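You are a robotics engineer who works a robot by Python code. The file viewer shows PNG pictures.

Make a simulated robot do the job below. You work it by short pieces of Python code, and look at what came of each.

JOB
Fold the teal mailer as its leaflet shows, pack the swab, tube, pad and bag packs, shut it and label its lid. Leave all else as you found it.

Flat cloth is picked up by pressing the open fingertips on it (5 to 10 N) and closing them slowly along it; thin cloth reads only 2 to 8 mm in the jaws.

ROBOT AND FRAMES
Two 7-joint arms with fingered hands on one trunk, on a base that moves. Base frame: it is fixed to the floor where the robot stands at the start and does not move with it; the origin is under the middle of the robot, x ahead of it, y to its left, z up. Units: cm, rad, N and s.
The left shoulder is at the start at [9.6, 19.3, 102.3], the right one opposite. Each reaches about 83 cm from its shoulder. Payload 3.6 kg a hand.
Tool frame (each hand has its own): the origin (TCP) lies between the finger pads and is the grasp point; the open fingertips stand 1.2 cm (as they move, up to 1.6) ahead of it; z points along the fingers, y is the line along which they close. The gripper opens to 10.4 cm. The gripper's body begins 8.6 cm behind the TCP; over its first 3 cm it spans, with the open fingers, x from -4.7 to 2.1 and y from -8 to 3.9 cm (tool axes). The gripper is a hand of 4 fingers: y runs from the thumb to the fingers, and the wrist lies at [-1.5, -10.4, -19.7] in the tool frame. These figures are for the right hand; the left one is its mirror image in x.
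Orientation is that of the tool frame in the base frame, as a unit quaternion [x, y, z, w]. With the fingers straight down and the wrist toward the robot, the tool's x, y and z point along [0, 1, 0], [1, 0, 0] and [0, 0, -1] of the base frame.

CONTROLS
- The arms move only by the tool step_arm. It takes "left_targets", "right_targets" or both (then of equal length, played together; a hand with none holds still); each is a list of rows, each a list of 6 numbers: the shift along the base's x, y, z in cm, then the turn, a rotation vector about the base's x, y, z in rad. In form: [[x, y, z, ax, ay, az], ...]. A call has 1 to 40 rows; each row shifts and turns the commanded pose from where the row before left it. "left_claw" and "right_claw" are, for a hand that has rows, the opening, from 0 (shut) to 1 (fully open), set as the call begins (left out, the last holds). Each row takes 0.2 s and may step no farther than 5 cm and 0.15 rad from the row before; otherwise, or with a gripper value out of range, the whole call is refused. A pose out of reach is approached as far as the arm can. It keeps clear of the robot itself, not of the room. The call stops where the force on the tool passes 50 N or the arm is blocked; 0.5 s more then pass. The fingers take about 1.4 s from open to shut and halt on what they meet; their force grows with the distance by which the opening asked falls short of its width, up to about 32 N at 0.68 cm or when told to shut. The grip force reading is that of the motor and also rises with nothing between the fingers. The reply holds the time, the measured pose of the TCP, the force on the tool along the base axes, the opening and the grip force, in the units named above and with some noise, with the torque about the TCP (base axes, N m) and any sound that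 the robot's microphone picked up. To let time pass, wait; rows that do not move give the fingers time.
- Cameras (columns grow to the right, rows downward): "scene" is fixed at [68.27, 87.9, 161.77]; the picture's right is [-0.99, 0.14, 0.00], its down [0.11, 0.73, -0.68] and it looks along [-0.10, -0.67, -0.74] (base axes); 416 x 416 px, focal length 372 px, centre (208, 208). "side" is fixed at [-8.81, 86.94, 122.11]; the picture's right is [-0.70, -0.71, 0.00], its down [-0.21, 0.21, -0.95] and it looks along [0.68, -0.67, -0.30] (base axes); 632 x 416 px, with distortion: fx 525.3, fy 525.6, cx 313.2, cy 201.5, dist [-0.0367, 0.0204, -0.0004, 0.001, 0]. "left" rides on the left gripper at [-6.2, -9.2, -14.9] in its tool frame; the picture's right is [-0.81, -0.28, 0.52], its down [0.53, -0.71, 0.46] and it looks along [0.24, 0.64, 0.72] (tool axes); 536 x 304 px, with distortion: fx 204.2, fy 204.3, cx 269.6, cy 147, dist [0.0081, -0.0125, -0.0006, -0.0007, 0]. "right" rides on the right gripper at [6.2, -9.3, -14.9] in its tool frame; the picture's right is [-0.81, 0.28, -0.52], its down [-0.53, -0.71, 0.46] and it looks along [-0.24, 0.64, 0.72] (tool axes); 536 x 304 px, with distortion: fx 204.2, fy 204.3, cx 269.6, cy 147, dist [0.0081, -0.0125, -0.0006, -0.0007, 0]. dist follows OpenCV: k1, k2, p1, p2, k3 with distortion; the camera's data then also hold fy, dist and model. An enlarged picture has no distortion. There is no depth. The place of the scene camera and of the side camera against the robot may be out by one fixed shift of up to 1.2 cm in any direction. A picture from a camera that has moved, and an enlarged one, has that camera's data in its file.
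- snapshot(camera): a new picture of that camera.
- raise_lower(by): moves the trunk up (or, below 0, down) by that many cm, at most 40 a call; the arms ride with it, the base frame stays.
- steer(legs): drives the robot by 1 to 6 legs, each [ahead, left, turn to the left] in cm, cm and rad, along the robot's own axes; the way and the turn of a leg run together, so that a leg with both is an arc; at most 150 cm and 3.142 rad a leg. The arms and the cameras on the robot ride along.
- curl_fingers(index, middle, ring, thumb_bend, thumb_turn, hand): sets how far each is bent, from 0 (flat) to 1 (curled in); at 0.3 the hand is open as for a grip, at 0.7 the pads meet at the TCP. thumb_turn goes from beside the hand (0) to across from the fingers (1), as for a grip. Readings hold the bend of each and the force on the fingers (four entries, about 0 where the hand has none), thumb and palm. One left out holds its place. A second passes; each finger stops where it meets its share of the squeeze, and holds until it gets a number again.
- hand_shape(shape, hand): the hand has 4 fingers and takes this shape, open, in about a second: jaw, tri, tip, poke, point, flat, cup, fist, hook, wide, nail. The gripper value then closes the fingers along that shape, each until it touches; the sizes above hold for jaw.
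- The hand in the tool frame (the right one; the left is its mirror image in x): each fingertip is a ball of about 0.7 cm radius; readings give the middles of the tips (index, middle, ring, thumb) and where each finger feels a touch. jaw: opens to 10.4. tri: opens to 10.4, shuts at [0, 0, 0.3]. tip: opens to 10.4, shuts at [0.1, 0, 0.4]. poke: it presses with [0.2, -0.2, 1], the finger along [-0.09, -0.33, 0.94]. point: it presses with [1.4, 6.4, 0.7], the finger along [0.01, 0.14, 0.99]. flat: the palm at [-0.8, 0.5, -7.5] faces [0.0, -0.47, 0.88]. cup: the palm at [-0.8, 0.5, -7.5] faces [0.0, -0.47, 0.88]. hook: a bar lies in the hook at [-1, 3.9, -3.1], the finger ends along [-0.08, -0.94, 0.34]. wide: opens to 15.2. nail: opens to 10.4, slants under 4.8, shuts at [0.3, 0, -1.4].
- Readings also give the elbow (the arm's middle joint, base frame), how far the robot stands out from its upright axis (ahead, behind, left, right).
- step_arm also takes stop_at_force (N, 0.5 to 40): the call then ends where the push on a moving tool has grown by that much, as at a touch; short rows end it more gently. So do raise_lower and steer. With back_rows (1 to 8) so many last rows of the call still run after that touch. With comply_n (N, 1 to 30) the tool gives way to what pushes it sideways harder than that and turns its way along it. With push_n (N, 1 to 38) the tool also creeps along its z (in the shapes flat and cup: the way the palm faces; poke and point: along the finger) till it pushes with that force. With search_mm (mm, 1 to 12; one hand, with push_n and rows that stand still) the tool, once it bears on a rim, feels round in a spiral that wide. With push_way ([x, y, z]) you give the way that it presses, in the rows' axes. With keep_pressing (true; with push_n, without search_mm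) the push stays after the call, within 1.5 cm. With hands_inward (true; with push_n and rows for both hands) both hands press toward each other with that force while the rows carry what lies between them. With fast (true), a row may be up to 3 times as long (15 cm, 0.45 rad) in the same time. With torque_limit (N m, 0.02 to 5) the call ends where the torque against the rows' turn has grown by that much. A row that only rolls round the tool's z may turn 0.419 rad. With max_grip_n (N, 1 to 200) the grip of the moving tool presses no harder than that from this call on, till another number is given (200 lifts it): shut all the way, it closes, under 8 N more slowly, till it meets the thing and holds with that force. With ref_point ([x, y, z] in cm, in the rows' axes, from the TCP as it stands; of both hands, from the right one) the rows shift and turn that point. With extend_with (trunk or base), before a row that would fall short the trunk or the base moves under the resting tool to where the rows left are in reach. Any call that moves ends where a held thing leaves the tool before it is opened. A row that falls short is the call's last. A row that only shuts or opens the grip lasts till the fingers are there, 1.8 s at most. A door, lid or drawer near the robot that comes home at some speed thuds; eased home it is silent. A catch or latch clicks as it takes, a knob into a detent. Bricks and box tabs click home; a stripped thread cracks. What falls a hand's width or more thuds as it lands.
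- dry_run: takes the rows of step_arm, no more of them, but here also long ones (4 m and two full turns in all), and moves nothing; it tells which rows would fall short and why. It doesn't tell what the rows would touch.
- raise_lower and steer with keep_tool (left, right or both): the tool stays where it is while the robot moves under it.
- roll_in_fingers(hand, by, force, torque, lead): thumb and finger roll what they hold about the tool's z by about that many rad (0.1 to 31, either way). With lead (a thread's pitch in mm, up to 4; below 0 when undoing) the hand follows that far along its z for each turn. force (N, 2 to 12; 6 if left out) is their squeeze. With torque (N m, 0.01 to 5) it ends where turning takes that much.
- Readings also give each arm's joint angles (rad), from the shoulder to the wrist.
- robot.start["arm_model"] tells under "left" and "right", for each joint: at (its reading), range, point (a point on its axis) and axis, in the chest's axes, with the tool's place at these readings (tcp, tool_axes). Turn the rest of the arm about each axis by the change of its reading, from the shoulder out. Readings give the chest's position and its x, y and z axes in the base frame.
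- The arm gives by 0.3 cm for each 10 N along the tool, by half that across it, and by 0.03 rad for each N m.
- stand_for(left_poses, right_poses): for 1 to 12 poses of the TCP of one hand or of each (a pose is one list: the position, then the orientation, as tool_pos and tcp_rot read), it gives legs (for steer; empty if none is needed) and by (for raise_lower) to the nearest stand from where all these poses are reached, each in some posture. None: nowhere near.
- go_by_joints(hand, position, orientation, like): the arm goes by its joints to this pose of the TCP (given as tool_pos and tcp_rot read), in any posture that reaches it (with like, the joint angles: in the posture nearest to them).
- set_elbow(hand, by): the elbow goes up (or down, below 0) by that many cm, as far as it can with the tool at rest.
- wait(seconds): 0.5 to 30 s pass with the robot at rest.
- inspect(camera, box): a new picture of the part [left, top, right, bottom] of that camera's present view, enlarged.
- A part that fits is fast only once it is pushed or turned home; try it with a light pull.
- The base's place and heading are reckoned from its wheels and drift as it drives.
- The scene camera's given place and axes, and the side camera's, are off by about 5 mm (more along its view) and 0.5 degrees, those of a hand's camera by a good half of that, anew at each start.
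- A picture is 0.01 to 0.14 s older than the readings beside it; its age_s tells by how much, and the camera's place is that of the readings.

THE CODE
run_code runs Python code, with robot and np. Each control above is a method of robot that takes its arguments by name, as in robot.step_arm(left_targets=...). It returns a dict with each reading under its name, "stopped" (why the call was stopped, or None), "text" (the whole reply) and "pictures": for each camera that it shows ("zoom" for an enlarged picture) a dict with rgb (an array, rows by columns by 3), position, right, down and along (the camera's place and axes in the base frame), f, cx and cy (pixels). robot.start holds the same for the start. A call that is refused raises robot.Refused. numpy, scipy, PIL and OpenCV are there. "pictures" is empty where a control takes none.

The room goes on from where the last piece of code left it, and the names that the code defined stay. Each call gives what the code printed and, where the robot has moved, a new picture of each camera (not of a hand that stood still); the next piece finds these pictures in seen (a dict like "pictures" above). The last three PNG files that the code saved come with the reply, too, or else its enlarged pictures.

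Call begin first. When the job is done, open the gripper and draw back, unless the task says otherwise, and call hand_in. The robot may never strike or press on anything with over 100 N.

Request:
begin()

```text
The code runs in /workdir/runs/start0.
time_s: 0.0
left_tool_pos: [48.59, 3.99, 105.14]
left_tcp_rot: [0.707, 0.707, 0.0, 0.0]
left_wrist_force: [0.3, 0.8, 0.1]
left_torque: [0.01, -0.01, 0.0]
left_width: 10.39
left_gripper_force: 0.0
left_shape: jaw
left_bend: [0.3, 0.3, 0.3, 0.3, 0.97]
left_finger forces: [0.0, 0.0, 0.0, 0.1, 0.1, 0.0]
left_fingertips: [[-0.64, 5.8, 0.34], [1.09, 5.94, 0.41], [2.85, 6.05, -0.02], [-0.04, -5.96, 0.19]]
left_joint angles: [2.436, 0.445, -1.035, 1.936, 1.311, -2.011, 1.33]
left_elbow: [37.64, 30.24, 110.37]
right_tool_pos: [40.0, -42.21, 103.26]
right_tcp_rot: [0.707, 0.707, -0.001, 0.0]
right_wrist_force: [0.2, -0.3, -0.1]
right_torque: [-0.01, -0.01, -0.01]
right_width: 10.36
right_gripper_force: 0.0
right_shape: jaw
right_bend: [0.3, 0.3, 0.3, 0.3, 0.97]
right_finger forces: [0.0, 0.0, 0.1, 0.1, 0.1, 0.0]
right_fingertips: [[0.66, 5.79, 0.29], [-1.15, 5.91, 0.46], [-2.84, 5.82, 0.0], [-0.06, -5.9, 0.23]]
right_joint angles: [0.354, 1.487, 1.122, 1.983, 1.6, -1.763, 0.342]
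right_elbow: [10.82, -50.53, 101.57]
trunk travel left (down, up): [-25.0, 28.6]
robot x, y, heading: [-0.11, 0.28, 0.003]
stands out: [56.1, 29.2, 37.5, 56.7]
chest position: [7.9, -0.02, 103.48]
chest axes: [[0.8012, 0.0, -0.5984], [0.0, 1.0, 0.0], [0.5984, 0.0, 0.8012]]
at 0 s; pictures: scene, right, left, side
```

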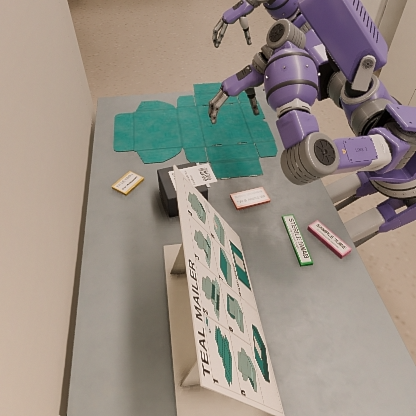

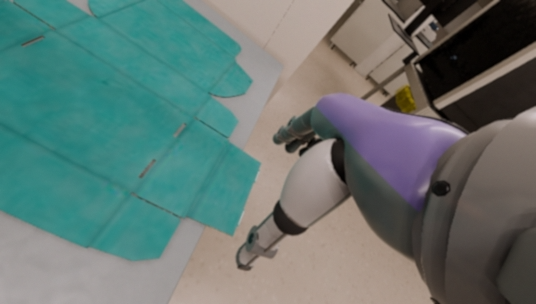

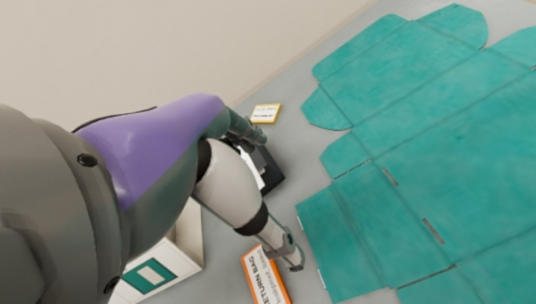

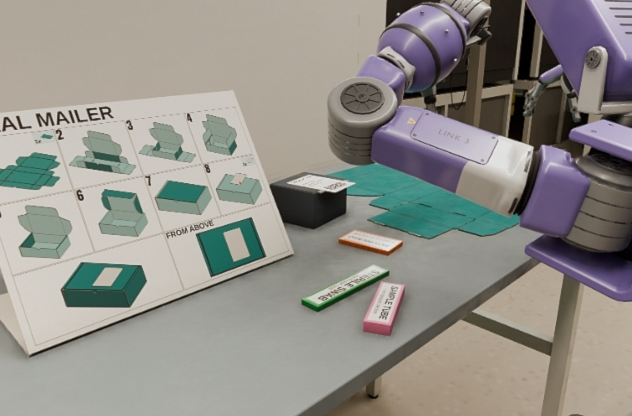

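```python
from PIL import Image
import cv2, json, time
def save(p,name): Image.fromarray(p['rgb']).save(name)
print(robot.start.keys())
for i,b in enumerate([[0,90,150,240],[120,80,270,230],[40,210,300,340]]):
    r=robot.inspect(camera='side',box=b); p=r['pictures']['zoom']; print(p['rgb'].shape, {k:v for k,v in p.items() if k!='rgb'}); save(p,f'z{i}.png')
print(robot.start['arm_model'])
```

```text
dict_keys(['stopped', 'text', 'time_s', 'left_tool_pos', 'left_tcp_rot', 'left_wrist_force', 'left_torque', 'left_width', 'left_gripper_force', 'left_shape', 'left_bend', 'left_finger forces', 'left_fingertips', 'left_joint angles', 'left_elbow', 'right_tool_pos', 'right_tcp_rot', 'right_wrist_force', 'right_torque', 'right_width', 'right_gripper_force', 'right_shape', 'right_bend', 'right_finger forces', 'right_fingertips', 'right_joint angles', 'right_elbow', 'trunk travel left (down, up)', 'robot x, y, heading', 'stands out', 'chest position', 'chest axes', 'pictures', 'arm_model'])
(415, 632, 3) {'position': array([ -8.81,  86.94, 122.11]), 'right': array([-0.7004, -0.7138,  0.    ]), 'down': array([-0.214,  0.21 , -0.954]), 'along': array([ 0.6809, -0.6682, -0.2998]), 'f': 1435.3, 'cx': 908.7, 'cy': 308.2, 'age_s': 0.094}
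(415, 632, 3) {'position': array([ -8.81,  86.94, 122.11]), 'right': array([-0.7004, -0.7138,  0.    ]), 'down': array([-0.214,  0.21 , -0.954]), 'along': array([ 0.6809, -0.6682, -0.2998]), 'f': 1445.0, 'cx': 643.1, 'cy': 336.1, 'age_s': 0.094}
(415, 632, 3) {'position': array([ -8.81,  86.94, 122.11]), 'right': array([-0.7004, -0.7138,  0.    ]), 'down': array([-0.214,  0.21 , -0.954]), 'along': array([ 0.6809, -0.6682, -0.2998]), 'f': 1260.4, 'cx': 663.6, 'cy': 29.1, 'age_s': 0.094}
{'left': {'at': [2.43648, 0.44454, -1.03568, 1.93592, 1.31074, -2.0101, 1.33012], 'range': [[-1.15192, 2.96706], [-0.40143, 2.56563], [-2.56563, 2.56563], [0.03491, 2.51327], [-2.86234, 2.86234], [-2.00713, 2.00713], [-3.00197, 3.00197]], 'point': [[2.0, 12.46, 0.0], [2.0, 19.26, 0.0], [7.48, 23.29, 6.44], [19.82, 30.41, 23.24], [18.06, 22.68, 28.75], [11.25, 5.46, 35.14], [16.53, 5.46, 33.6]], 'axis': [[0.0, -1.0, 0.0], [-0.7616, 0.0, 0.6481], [-0.5851, -0.4301, -0.6875], [0.7973, -0.4603, -0.3905], [0.3477, 0.879, -0.3263], [-0.2719, -0.2385, -0.9323], [-0.96, -0.0001, 0.28]], 'slides': [False, False, False, False, False, False, False], 'tcp': [31.41, 3.96, 25.59], 'tool_axes': [[-0.0001, 1.0, -0.0002], [0.8014, 0.0002, 0.5982], [0.5982, -0.0001, -0.8014]]}, 'right': {'at': [0.35483, 1.48702, 1.1219, 1.98339, 1.59977, -1.76278, 0.34261], 'range': [[-1.15192, 2.96706], [-0.40143, 2.56563], [-2.56563, 2.56563], [0.03491, 2.51327], [-2.86234, 2.86234], [-2.00713, 2.00713], [-3.00197, 3.00197]], 'point': [[2.0, -12.46, 0.0], [2.0, -19.26, 0.0], [2.27, -28.59, -0.73], [3.18, -50.57, 0.45], [4.07, -50.28, 10.07], [5.55, -43.8, 28.49], [10.83, -43.8, 26.95]], 'axis': [[0.0, -1.0, 0.0], [-0.9377, 0.0, -0.3474], [0.029, -0.9965, -0.0784], [-0.995, -0.0363, 0.0926], [0.0755, 0.3306, 0.9408], [0.0935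, -0.9416, 0.3234], [0.9601, -0.0007, -0.2797]], 'slides': [False, False, False, False, False, False, False], 'tcp': [25.72, -42.32, 18.94], 'tool_axes': [[0.0004, 1.0, -0.001], [0.8012, 0.0002, 0.5984], [0.5984, -0.001, -0.8012]]}}
at 0 s; pictures: z0.png, z1.png, z2.png
```

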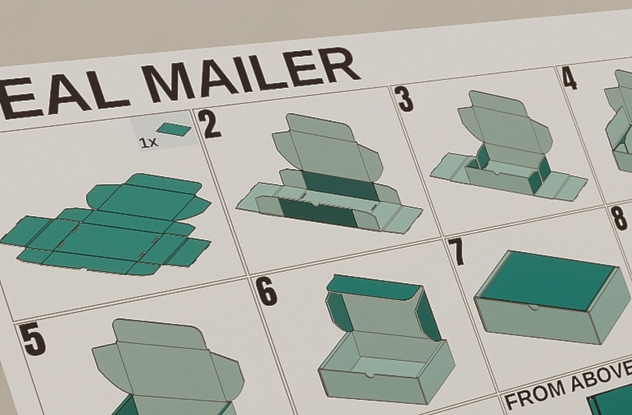

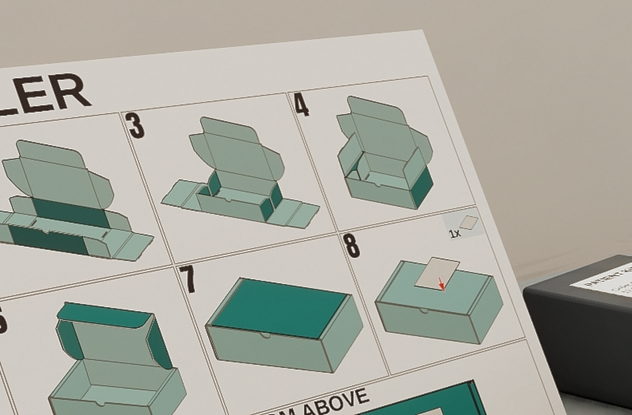

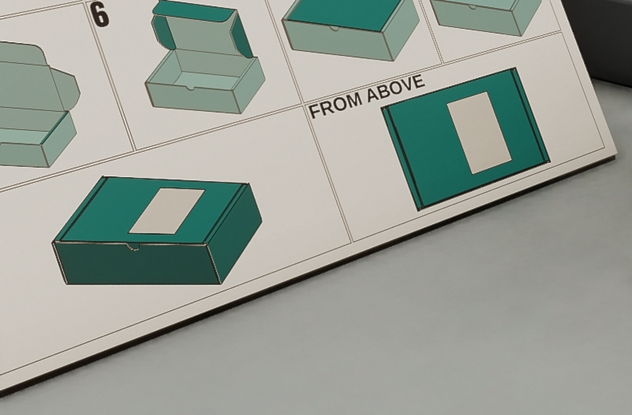

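```python
def zoom(cam,box,name=None):
    r=robot.inspect(camera=cam,box=box); p=r['pictures']['zoom']
    if name: save(p,name)
    return p
ps=[zoom('side',b) for b in [[0,130,105,199],[55,115,160,184],[115,108,220,177],[165,105,270,174],[0,195,105,264],[65,178,170,247],[135,165,240,234],[185,150,290,219]]]
Image.fromarray(np.vstack([np.hstack([p['rgb'] for p in ps[0:2]]),np.hstack([p['rgb'] for p in ps[2:4]])])).save('a.png')
Image.fromarray(np.vstack([np.hstack([p['rgb'] for p in ps[4:6]]),np.hstack([p['rgb'] for p in ps[6:8]])])).save('b.png')
zoom('scene',[100,70,290,260],'c.png');
```

```text
at 0 s; pictures: a.png, b.png, c.png
```

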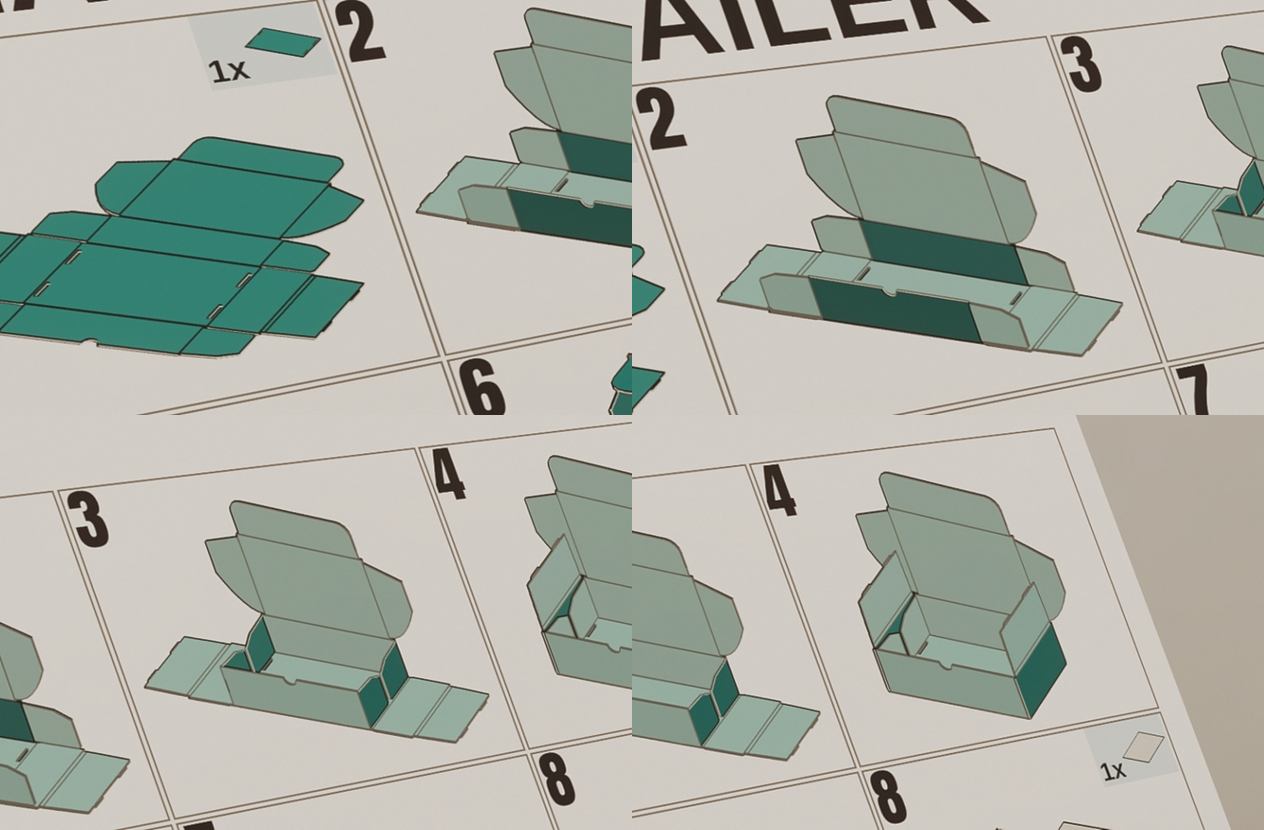

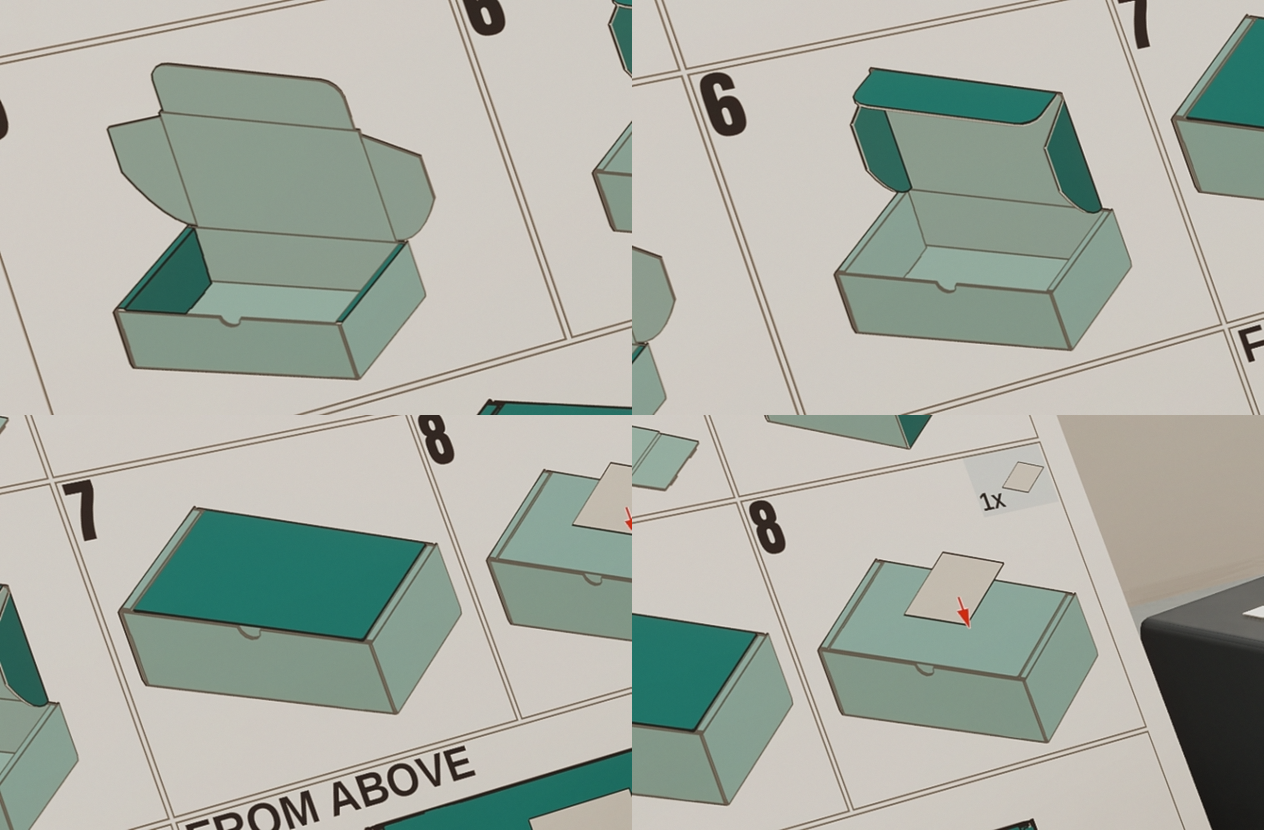

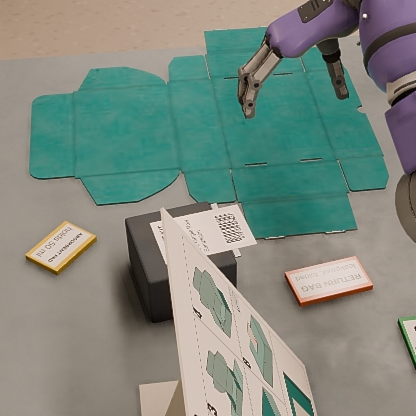

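```python
from scipy.spatial.transform import Rotation as Rot
from scipy.optimize import least_squares
print({k:v for k,v in robot.start['pictures']['left'].items() if k!='rgb'})
print({k:v for k,v in robot.start['pictures']['scene'].items() if k!='rgb'})
def camK(p):
    return np.array([[p['f'],0,p['cx']],[0,p.get('fy',p['f']),p['cy']],[0,0,1.]]), np.array(p.get('dist',[0,0,0,0,0]),float)
def camR(p): return np.array([p['right'],p['down'],p['along']],float)
def ray(p,uv):
    K,d=camK(p); n=cv2.undistortPoints(np.array([[uv]],float),K,d)[0,0]
    v=camR(p).T@np.array([n[0],n[1],1.]); return np.array(p['position'],float), v/np.linalg.norm(v)
def bp(p,uv,z):
    o,v=ray(p,uv); return o+v*(z-o[2])/v[2]
def proj(p,X):
    X=np.atleast_2d(np.array(X,float)); K,d=camK(p); Xc=(X-np.array(p['position']))@camR(p).T
    return cv2.projectPoints(Xc,np.zeros(3),np.zeros(3),K,d)[0][:,0]
def tri(obs):
    A=np.zeros((3,3));b=np.zeros(3); rs=[ray(p,uv) for p,uv in obs]
    for o,v in rs:
        M=np.eye(3)-np.outer(v,v);A+=M;b+=M@o
    X=np.linalg.solve(A,b)
    return X,[round(float(np.linalg.norm(np.cross(X-o,v))),2) for o,v in rs]
np.set_printoptions(precision=2,suppress=True,linewidth=150)
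s1=zoom('scene',[190,75,290,185],'a.png')
l1=zoom('left',[270,0,536,304],'b.png')
r1=zoom('right',[0,0,290,304],'c.png')
```

```text
{'position': array([ 39.33,  -2.18, 119.98]), 'right': array([-0.2746, -0.8105, -0.5175]), 'down': array([-0.7136,  0.5325, -0.4552]), 'along': array([ 0.6445,  0.2442, -0.7246]), 'f': 204.2, 'cx': 269.6, 'cy': 147.0, 'fy': 204.3, 'dist': array([ 0.0081, -0.0125, -0.0006, -0.0007,  0.    ]), 'model': 'radial', 'age_s': 0.073}
{'position': array([ 68.27,  87.9 , 161.77]), 'right': array([-0.9895,  0.1449,  0.    ]), 'down': array([ 0.1066,  0.7283, -0.6769]), 'along': array([-0.0981, -0.6698, -0.7361]), 'f': 372.5, 'cx': 208.0, 'cy': 208.0, 'age_s': 0.077}
at 0 s; pictures: a.png, b.png, c.png
```

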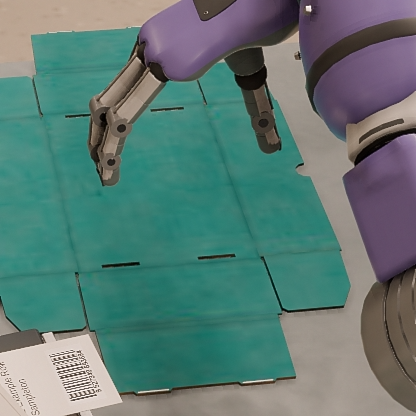

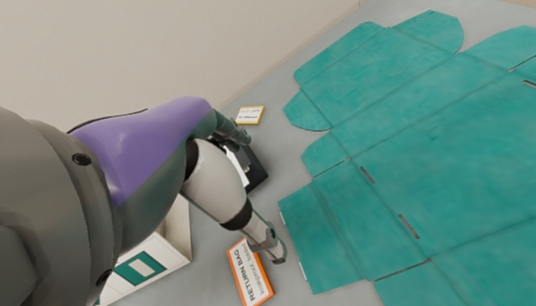

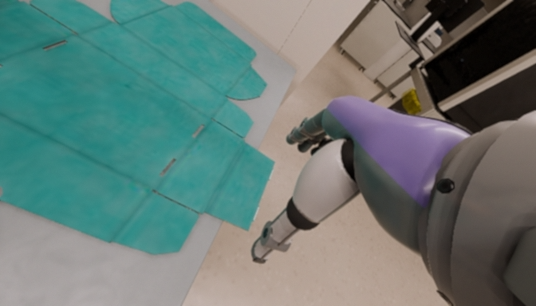

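```python
print(tri([(s1,(121,265)),(l1,(367,175))]))
print(tri([(s1,(217,257)),(l1,(409,226))]))
print(tri([(s1,(78,116)),(r1,(199,130))]))
print(tri([(s1,(168,109)),(r1,(169,166))]))
print(tri([(l1,(367,175)),(r1,(54,45))]))
from PIL import ImageDraw
def ortho(p,z,xr,yr,s=10,grid=5):
    # up = +x, left=+y
    xs=np.arange(xr[1],xr[0],-1/s); ys=np.arange(yr[1],yr[0],-1/s)
    X,Y=np.meshgrid(xs,ys,indexing='ij'); P=np.stack([X,Y,np.full_like(X,z)],-1).reshape(-1,3)
    Xc=(P-np.array(p['position']))@camR(p).T; K,d=camK(p)
    a=Xc[:,0]/Xc[:,2]; b=Xc[:,1]/Xc[:,2]; r2=a*a+b*b
    f=1+d[0]*r2+d[1]*r2*r2+d[4]*r2**3
    u=a*f+2*d[2]*a*b+d[3]*(r2+2*a*a); v=b*f+d[2]*(r2+2*b*b)+2*d[3]*a*b
    u=u*K[0,0]+K[0,2]; v=v*K[1,1]+K[1,2]; bad=(Xc[:,2]<0)|(r2>3.5); u[bad]=-10
    im=cv2.remap(p['rgb'],u.reshape(X.shape).astype('f4'),v.reshape(X.shape).astype('f4'),cv2.INTER_CUBIC)
    im=Image.fromarray(im); dr=ImageDraw.Draw(im)
    if grid:
        for x in range(int(np.ceil(xr[0]/grid))*grid,int(xr[1])+1,grid):
            dr.text((0,(xr[1]-x)*s),str(x),fill=(255,255,0))
            for y in range(int(np.ceil(yr[0]/grid))*grid,int(yr[1])+1,grid):
                cx,cy=(yr[1]-y)*s,(xr[1]-x)*s; dr.ellipse([cx-1,cy-1,cx+1,cy+1],fill=(255,0,0))
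        for y in range(int(np.ceil(yr[0]/grid))*grid,int(yr[1])+1,grid): dr.text(((yr[1]-y)*s,0),str(y),fill=(255,255,0))
    return np.array(im)
def sv(a,n): Image.fromarray(a).save(n)
```

```text
(array([51.12, -7.07, 86.74]), [0.33, 0.33])
(array([42.8 , -7.06, 86.78]), [0.25, 0.25])
(array([ 51.46, -30.71,  86.58]), [0.38, 0.38])
(array([ 42.82, -30.7 ,  86.76]), [0.12, 0.12])
(array([50.95, -6.98, 86.17]), [0.05, 0.05])
at 0 s; pictures: none, as the robot has not moved
```

```python
ZT=86.4
sv(ortho(robot.start['pictures']['left'],ZT,(20,95),(-55,30),12),'a.png')
sv(ortho(robot.start['pictures']['right'],ZT,(20,95),(-55,30),12),'b.png')
s2=zoom('scene',[90,70,360,340])
sv(ortho(s2,ZT,(15,100),(-55,60),10),'c.png')
```

```text
at 0 s; pictures: a.png, b.png, c.png
```

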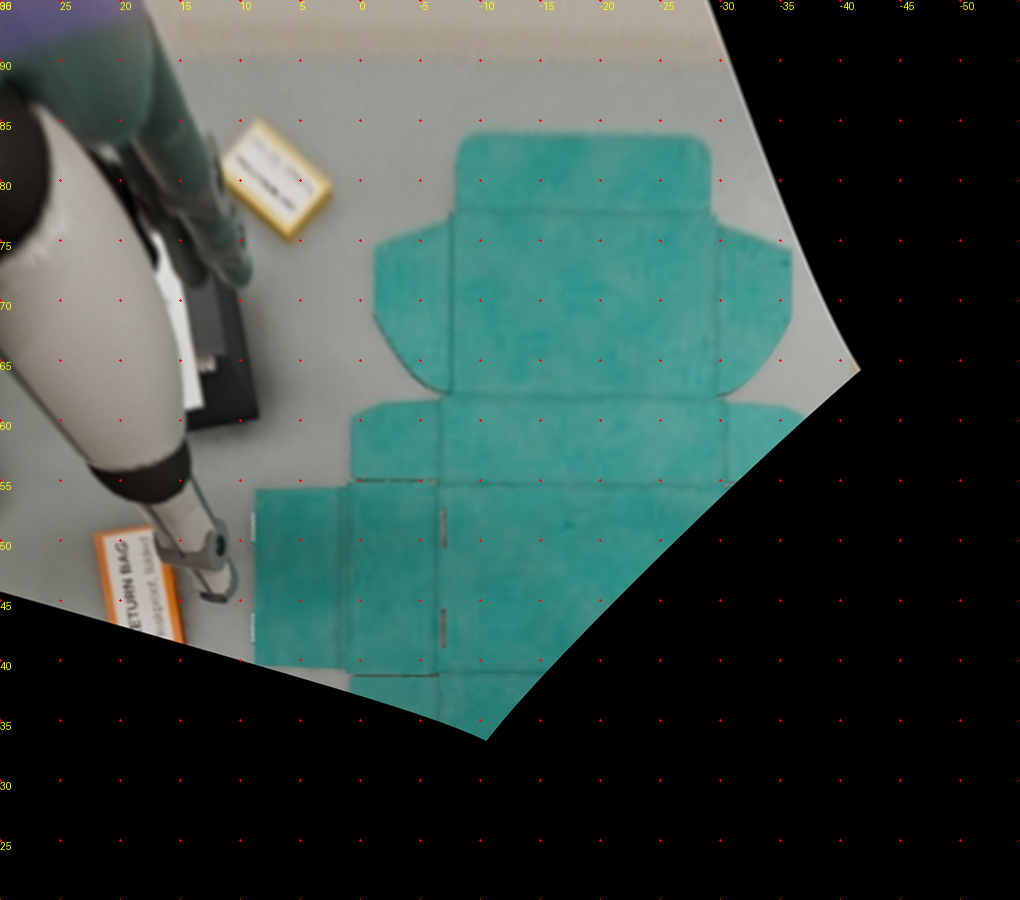

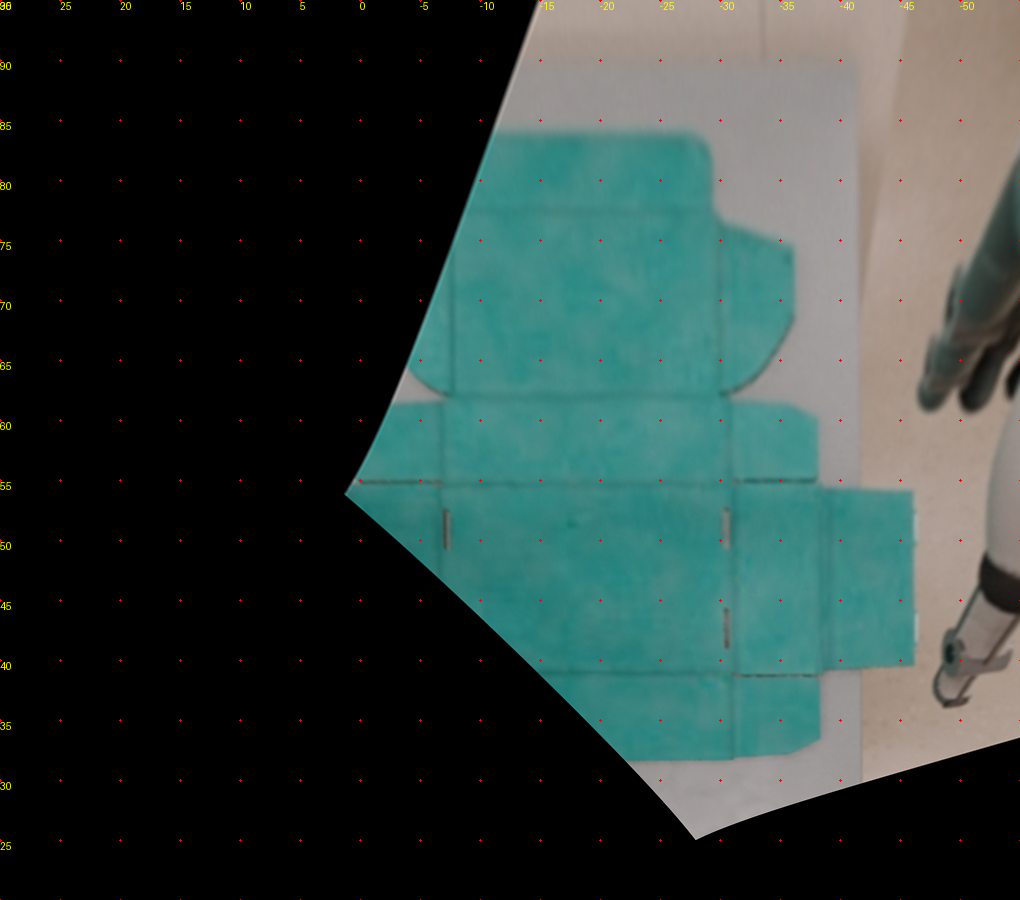

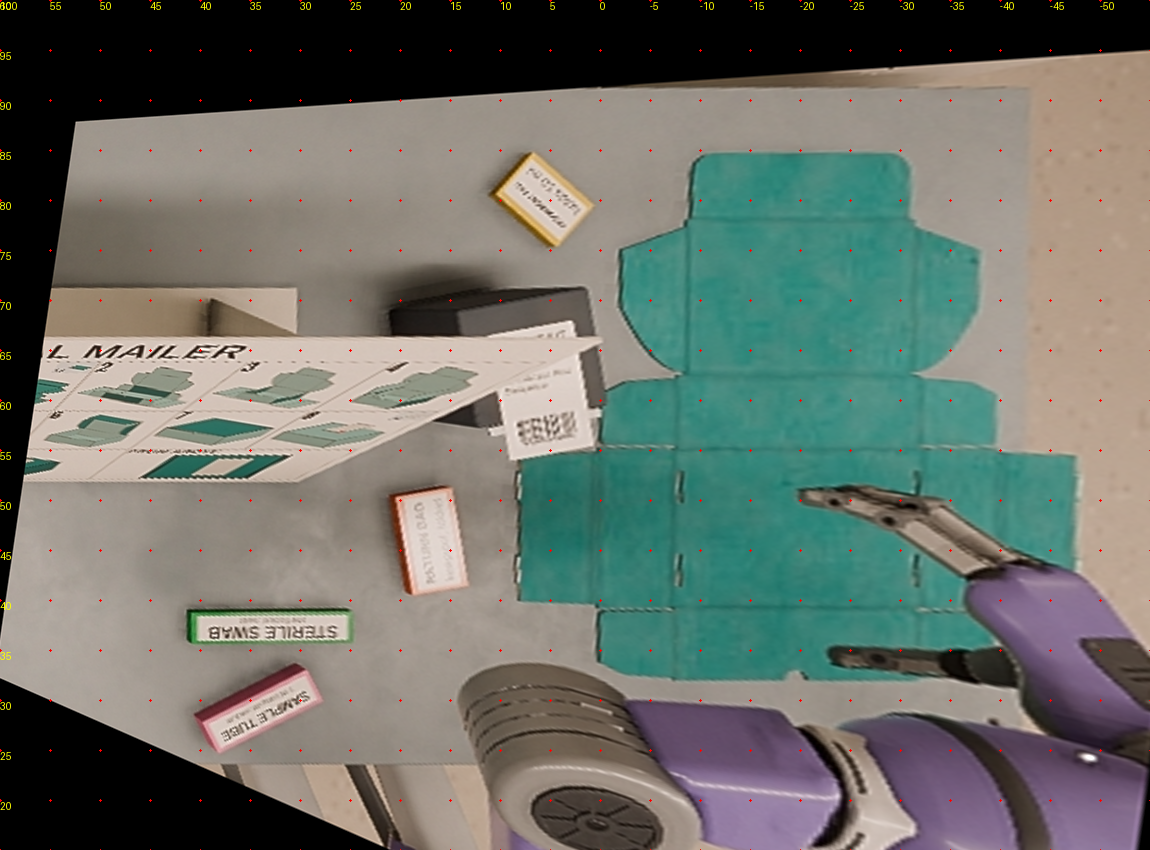

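```python
zoom('side',[340,160,530,260],'a.png'); zoom('side',[265,160,370,230],'b.png'); zoom('scene',[150,150,230,230],'c.png')
print(robot.dry_run(right_targets=[[0,0,-5,0,0,0]])['text'])
import os; print(os.cpu_count())
```

```text
every row is in reach
right fingertips at the last pose, as now bent (base frame): [[45.7, -41.7, 97.9], [45.8, -43.4, 97.8], [45.8, -45.1, 98.2], [34.0, -42.3, 98.0]]
2
at 0 s; pictures: scene, side, a.png, b.png, c.png
```

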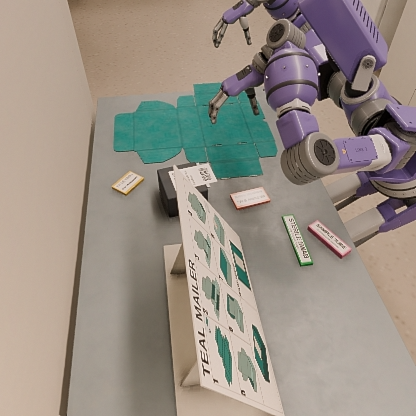

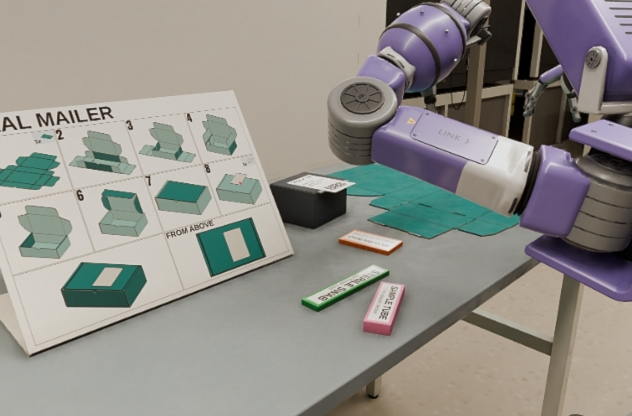

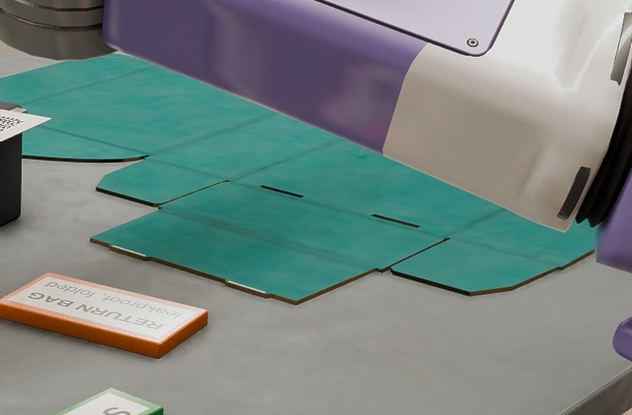

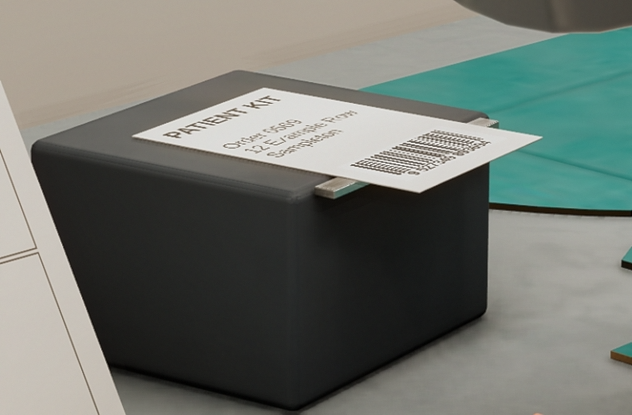

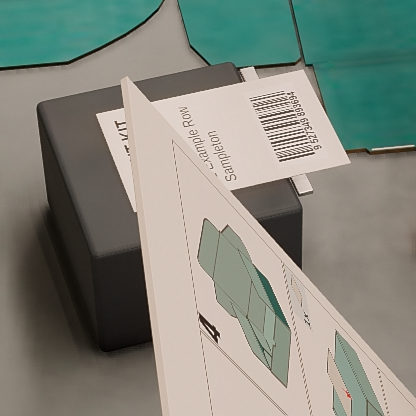

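```python
last=robot.start
def show(r,hands=('left','right'),full=False):
    global last; last=r
    if r.get('stopped'): print('STOPPED:',r['stopped'])
    for h in hands:
        print(h[0],'pos',r[h+'_tool_pos'],'q',r[h+'_tcp_rot'],'F',r[h+'_wrist_force'],'w',r[h+'_width'],'ff',r[h+'_finger forces'])
        if full: print('   tips',r[h+'_fingertips'],'bend',r[h+'_bend'],'J',r[h+'_joint angles'],'elb',r[h+'_elbow'])
    for l in r['text'].split('\n'):
        if any(w in l.lower() for w in ['sound','click','thud','heard','touch','short']): print('  >>',l)
r=robot.raise_lower(by=20); print(r['text']); last=r
```

```text
time_s: 3.2
left_tool_pos: [48.42, 3.99, 125.01]
left_tcp_rot: [0.707, 0.707, -0.001, 0.0]
left_wrist_force: [-0.1, -0.1, -0.3]
left_torque: [0.01, 0.01, -0.01]
left_width: 10.39
left_gripper_force: 0.1
left_shape: jaw
left_bend: [0.3, 0.3, 0.3, 0.3, 0.97]
left_finger forces: [0.0, 0.0, 0.1, 0.1, 0.0, 0.0]
left_fingertips: [[-0.64, 5.8, 0.34], [1.09, 5.94, 0.41], [2.85, 6.05, -0.02], [-0.04, -5.96, 0.19]]
left_joint angles: [2.143, 0.396, -0.993, 1.799, 1.187, -2.007, 1.187]
left_elbow: [34.77, 29.14, 128.47]
right_tool_pos: [39.93, -42.34, 123.05]
right_tcp_rot: [0.706, 0.708, -0.002, 0.0]
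right_wrist_force: [0.0, -0.6, 1.2]
right_torque: [0.02, -0.02, 0.02]
right_width: 10.36
right_gripper_force: 0.0
right_shape: jaw
right_bend: [0.3, 0.3, 0.3, 0.3, 0.97]
right_finger forces: [0.0, 0.0, 0.1, 0.0, 0.1, 0.0]
right_fingertips: [[0.66, 5.79, 0.29], [-1.15, 5.91, 0.46], [-2.84, 5.82, 0.0], [-0.06, -5.9, 0.23]]
right_joint angles: [0.593, 1.613, 0.508, 1.881, 1.621, -1.607, 0.33]
right_elbow: [7.85, -50.48, 125.28]
trunk travel left (down, up): [-45.0, 8.6]
robot x, y, heading: [-0.11, 0.28, 0.003]
stands out: [56.1, 26.0, 36.1, 56.5]
chest position: [3.94, -0.0, 122.68]
chest axes: [[0.9179, 0.0, -0.3968], [0.0, 1.0, 0.0], [0.3968, 0.0, 0.9179]]
at 3 s; pictures: scene, right, left, side
```

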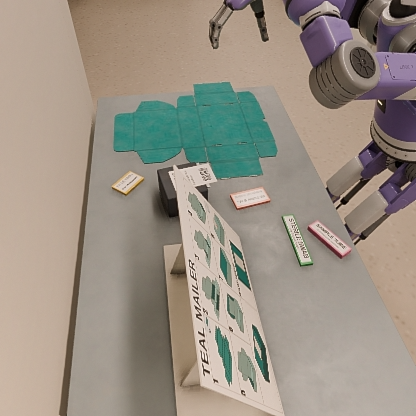

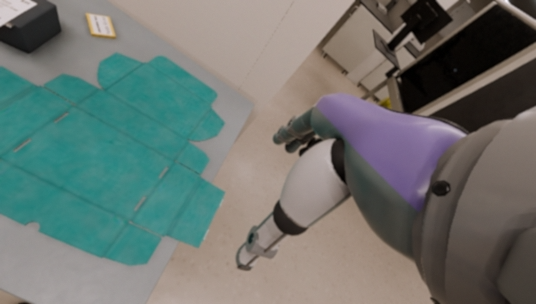

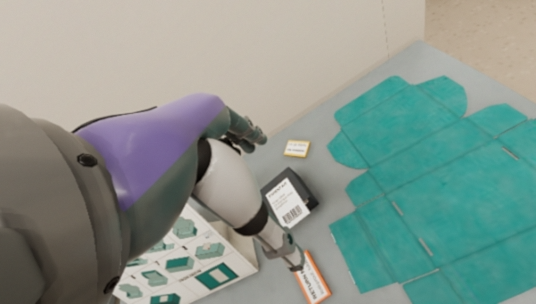

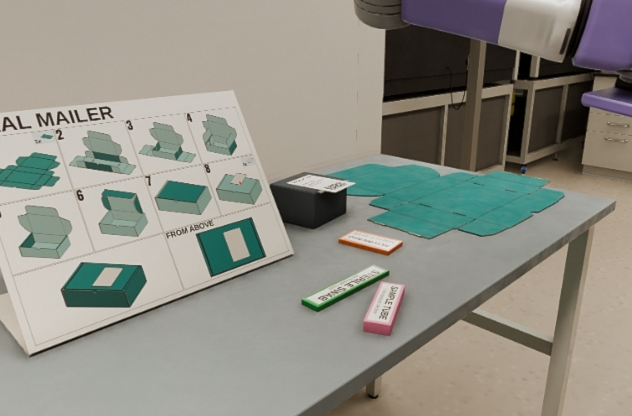

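```python
AM=robot.start['arm_model']
def fk_chest(h,q,allpts=False):
    m=AM[h]; R=np.eye(3); t=np.zeros(3); pts=[]; axs=[]
    for i in range(7):
        a=np.array(m['axis'][i]); a=a/np.linalg.norm(a); p=np.array(m['point'][i])
        pts.append(R@p+t); axs.append(R@a)
        th=q[i]-m['at'][i]; Kx=np.array([[0,-a[2],a[1]],[a[2],0,-a[0]],[-a[1],a[0],0]])
        Ri=np.eye(3)+np.sin(th)*Kx+(1-np.cos(th))*Kx@Kx
        t=R@(p-Ri@p)+t; R=R@Ri
    P=R@np.array(m['tcp'])+t; Rt=R@np.array(m['tool_axes']).T
    return (P,Rt,np.array(pts),np.array(axs)) if allpts else (P,Rt)
def chest(r=None):
    r=r or last; return np.array(r['chest position']), np.array(r['chest axes']).T
def fk(h,q,ch=None):
    c,Rc=ch or chest(); P,R,pts,axs=fk_chest(h,q,True); return c+Rc@P,Rc@R,pts@Rc.T+c,axs@Rc.T
for h in ('left','right'):
    P,R,pts,axs=fk(h,last[h+'_joint angles']); print(P,last[h+'_tool_pos'],Rot.from_matrix(R).as_quat()); print((pts-P)@R); print(axs@R)
```

```text
[ 48.5    3.92 125.02] [48.42, 3.99, 125.01] [ 0.71  0.71 -0.   -0.  ]
[[  8.55 -42.73   3.18]
 [ 15.35 -42.72   3.18]
 [ 18.96 -34.2    1.75]
 [ 25.12 -13.66  -3.3 ]
 [ 17.97 -10.77  -9.11]
 [  1.5  -10.44 -19.71]
 [  1.5   -7.13 -15.32]]
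[[-1.   -0.    0.  ]
 [-0.   -0.16 -0.99]
 [-0.39 -0.91  0.15]
 [-0.5   0.35  0.79]
 [ 0.84 -0.02  0.54]
 [-0.37 -0.74  0.56]
 [-0.   -0.6  -0.8 ]]
[ 39.99 -42.31 123.11] [39.93, -42.34, 123.05] [ 0.71  0.71 -0.   -0.  ]
[[ 29.85 -34.22   1.29]
 [ 23.05 -34.22   1.3 ]
 [ 13.7  -34.29   0.92]
 [ -8.06 -32.22  -1.82]
 [ -7.84 -24.8   -8.01]
 [ -1.5  -10.45 -19.72]
 [ -1.49  -7.14 -15.33]]
[[-1.    0.    0.  ]
 [ 0.   -0.98  0.19]
 [-1.   -0.01 -0.04]
 [ 0.04 -0.64 -0.77]
 [ 0.32  0.73 -0.6 ]
 [-0.95  0.26 -0.2 ]
 [-0.    0.6   0.8 ]]
at 3 s; pictures: none, as the robot has not moved
```

```python
def Rx(a): return Rot.from_rotvec([np.radians(a),0,0]).as_matrix()
def Ry(a): return Rot.from_rotvec([0,np.radians(a),0]).as_matrix()
def Rz(a): return Rot.from_rotvec([0,0,np.radians(a)]).as_matrix()
R0=np.array([[0,1,0],[1,0,0],[0,0,-1.]]).T
def pose(h,r=None):
    r=r or last; return np.array(r[h+'_tool_pos'],float),Rot.from_quat(r[h+'_tcp_rot']).as_matrix()
def tips(h,r=None):
    r=r or last; P,R=pose(h,r); return np.array(r[h+'_fingertips'])@R.T+P
def nsteps(a,b,ds,da):
    return max(1,int(np.ceil(max(np.linalg.norm(b[0]-a[0])/ds,Rot.from_matrix(b[1]@a[1].T).magnitude()/da)-1e-9)))
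def seg(a,b,n):
    d=(b[0]-a[0])/n; w=Rot.from_matrix(b[1]@a[1].T).as_rotvec()/n
    return [[float(x) for x in list(d)+list(w)]]*n
def mkrows(L=None,Rr=None,ds=3.,da=0.12,start=None):
    # L,Rr : lists of (pos,R) waypoints of the same length (None entries: keep)
    paths={h:p for h,p in (('left',L),('right',Rr)) if p is not None}
    cur={h:(start[h] if start and h in start else pose(h)) for h in paths}; rows={h:[] for h in paths}
    n=max(len(p) for p in paths.values())
    for i in range(n):
        nx={}
        for h,p in paths.items():
            w=p[min(i,len(p)-1)]
            nx[h]=(cur[h][0] if w[0] is None else np.array(w[0],float), cur[h][1] if w[1] is None else w[1])
        k=max(nsteps(cur[h],nx[h],ds,da) for h in paths)
        for h in paths: rows[h]+=seg(cur[h],nx[h],k); cur[h]=nx[h]
    return rows
def go(L=None,Rr=None,ds=3.,da=0.12,quiet=False,start=None,**kw):
    global last
    rows=mkrows(L,Rr,ds,da,start); n=len(next(iter(rows.values())))
    for i in range(0,n,40):
        r=robot.step_arm(**{h+'_targets':v[i:i+40] for h,v in rows.items()},**kw); last=r
        if r['stopped']: break
    if not quiet or r['stopped']: show(r,tuple(rows))
    return r
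def mv(h,P=None,R=None,**kw):
    return go(**{('L' if h=='left' else 'Rr'):[(P,R)]},**kw)
def path(h,W,**kw):
    return go(**{('L' if h=='left' else 'Rr'):W},**kw)
def dry(h,W,ds=4,da=0.14):
    rows=[];cur=pose(h)
    for w in W:
        nx=(cur[0] if w[0] is None else np.array(w[0],float), cur[1] if w[1] is None else w[1]); rows+=seg(cur,nx,1); cur=nx
    return robot.dry_run(**{h+'_targets':rows})['text']
print(dry('left',[([36,18,110],Rz(30)@R0)]))
r=mv('left',[36,18,110],Rz(30)@R0); show(r,['left'],True)
print(proj(r['pictures']['side'],r['left_tool_pos']) if 'side' in r['pictures'] else r['pictures'].keys())
```

```text
left hand would fall short: row 1 (row 1: joint 4 at its end (1 is at the shoulder); short by 2.6 cm and 0.052 rad; the last pose is in reach with the trunk moved by -10.0 cm; with extend_with the robot looks for a place from which the rows are in reach)
left fingertips at the last pose, as now bent (base frame): [[41.4, 20.4, 109.8], [40.6, 21.9, 109.8], [39.9, 23.4, 110.2], [31.0, 15.0, 109.9]]
l pos [37.26, 16.67, 111.43] q [0.517, 0.856, -0.001, -0.002] F [0.2, -0.4, -0.2] w 10.39 ff [0.0, 0.0, 0.0, 0.0, 0.1, 0.0]
  >> left hand out of reach, approached as far as the arm can: row 8 (row 8: joint 4 at its end (1 is at the shoulder); short by 2.1 cm and 0.035 rad)
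l pos [37.26, 16.67, 111.43] q [0.517, 0.856, -0.001, -0.002] F [0.2, -0.4, -0.2] w 10.39 ff [0.0, 0.0, 0.0, 0.0, 0.1, 0.0]
   tips [[-0.64, 5.8, 0.34], [1.09, 5.94, 0.41], [2.85, 6.05, -0.02], [-0.04, -5.96, 0.19]] bend [0.3, 0.3, 0.3, 0.3, 0.97] J [2.142, 0.909, -1.487, 2.512, 1.271, -1.911, 1.981] elb [25.56, 42.06, 129.2]
  >> left hand out of reach, approached as far as the arm can: row 8 (row 8: joint 4 at its end (1 is at the shoulder); short by 2.1 cm and 0.035 rad)
dict_keys([])
at 5 s; pictures: scene, left, side
```

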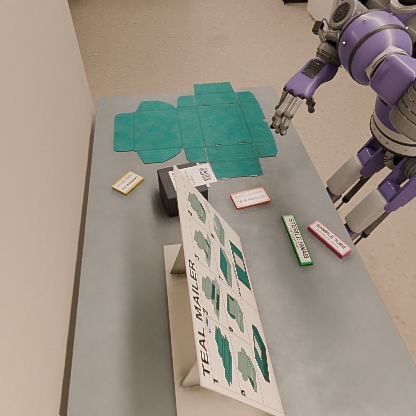

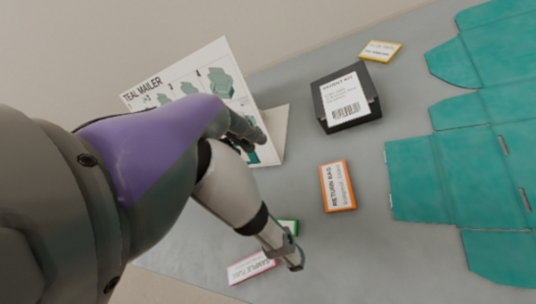

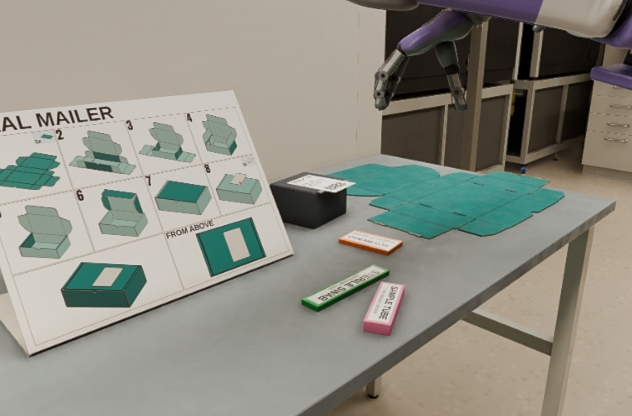

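```python
r=mv('left',[40,12,101],Rz(30)@R0)
sideP=robot.start['pictures']['side']; sceneP=robot.start['pictures']['scene']
def zoomat(cam,X,half,name=None):
    p={'side':sideP,'scene':sceneP}[cam]; u,v=proj(p,X)[0]
    hw=half*(632/416 if cam=='side' else 1)
    return zoom(cam,[int(max(0,u-hw)),int(max(0,v-half)),int(min(p['rgb'].shape[1],u+hw)),int(min(416,v+half))],name)
ims=[]
def snapHand(label):
    P,R=pose('left'); p=zoomat('side',P+R@[0,0,-6],75); im=Image.fromarray(p['rgb'][:,90:540]); ImageDraw.Draw(im).text((5,5),label,fill=(255,255,0)); ims.append(np.array(im))
    print(label,last['left_fingertips'],last['left_bend'],last['left_width'])
def claw(h,c,n=1,**kw):
    global last
    last=robot.step_arm(**{h+'_targets':[[0]*6]*n,h+'_claw':c},**kw); return last
def shape(h,s):
    global last
    last=robot.hand_shape(shape=s,hand=h); return last
snapHand('jaw open'); claw('left',0); snapHand('jaw shut')
shape('left','nail'); snapHand('nail open'); claw('left',0.4); snapHand('nail .4'); claw('left',0.1); snapHand('nail .1')
shape('left','poke'); snapHand('poke')
sv(np.vstack([np.hstack(ims[:3]),np.hstack(ims[3:6])]),'a.png')
ims=[]
for s in ['point','flat','hook','tip','wide','fist']:
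    shape('left',s); snapHand(s)
sv(np.vstack([np.hstack(ims[:3]),np.hstack(ims[3:6])]),'b.png')
```

```text
l pos [40.11, 12.15, 100.99] q [0.503, 0.864, 0.002, 0.001] F [0.9, 0.2, -0.1] w 10.39 ff [0.1, 0.1, 0.0, 0.1, 0.0, 0.1]
jaw open [[-0.64, 5.8, 0.34], [1.09, 5.94, 0.41], [2.85, 6.05, -0.02], [-0.04, -5.96, 0.19]] [0.3, 0.3, 0.3, 0.3, 0.97] 10.39
jaw shut [[-0.61, 0.46, 0.42], [1.12, 0.22, 0.45], [2.66, 0.41, -0.03], [-0.02, -0.55, 0.32]] [0.7, 0.71, 0.71, 0.7, 1.0] 0.0
nail open [[-0.04, 5.74, 0.29], [0.9, -0.42, -4.67], [2.39, -1.01, -5.26], [-0.04, -5.41, 0.36]] [0.31, 0.93, 0.93, 0.32, 0.98] 9.75
nail .4 [[-0.08, 2.72, -1.39], [0.9, -0.42, -4.67], [2.59, -0.68, -5.58], [-0.09, -2.81, -1.49]] [0.64, 0.93, 0.95, 0.41, 1.0] 4.23
nail .1 [[-0.46, 1.04, -1.41], [0.9, -0.42, -4.67], [2.46, -0.7, -5.51], [-0.23, -1.34, -1.46]] [0.74, 0.93, 0.95, 0.5, 1.0] 0.92
poke [[-0.18, 0.46, 0.36], [0.97, -0.4, -4.21], [2.46, -0.71, -4.99], [-1.09, -0.01, -3.96]] [0.68, 0.9, 0.92, 1.0, 0.93] 0.0
point [[-1.42, 6.56, -0.22], [1.0, -0.75, -5.22], [2.48, -1.07, -5.93], [-1.8, 3.29, -2.56]] [0.26, 0.97, 0.98, 0.99, 0.59] 0.0
flat [[-1.24, 9.48, -2.38], [1.14, 9.85, -1.26], [3.24, 8.82, -1.48], [-4.19, 5.57, -4.57]] [0.01, 0.06, 0.09, 0.32, 0.06] 9.59
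hook [[-0.91, 3.47, -1.64], [0.98, 3.77, -0.95], [2.92, 3.37, -1.33], [-4.96, 4.9, -4.2]] [0.59, 0.51, 0.54, 0.34, 0.13] 4.0
tip [[-0.16, 5.91, 0.2], [0.86, -0.31, -4.51], [2.6, -0.58, -5.19], [-0.66, -5.49, 0.38]] [0.3, 0.92, 0.93, 0.32, 0.92] 9.99
wide [[-0.63, 8.23, -1.38], [1.08, 8.2, -1.2], [2.8, 7.89, -1.4], [0.01, -8.28, -1.38]] [0.15, 0.17, 0.16, 0.0, 1.0] 15.12
fist [[-0.5, -0.63, -5.39], [0.98, -0.74, -5.5], [2.48, -1.0, -5.9], [-2.04, 2.13, -2.04]] [0.97, 0.98, 0.97, 0.88, 0.63] 0.0
at 23 s; pictures: scene, left, side, a.png, b.png
```

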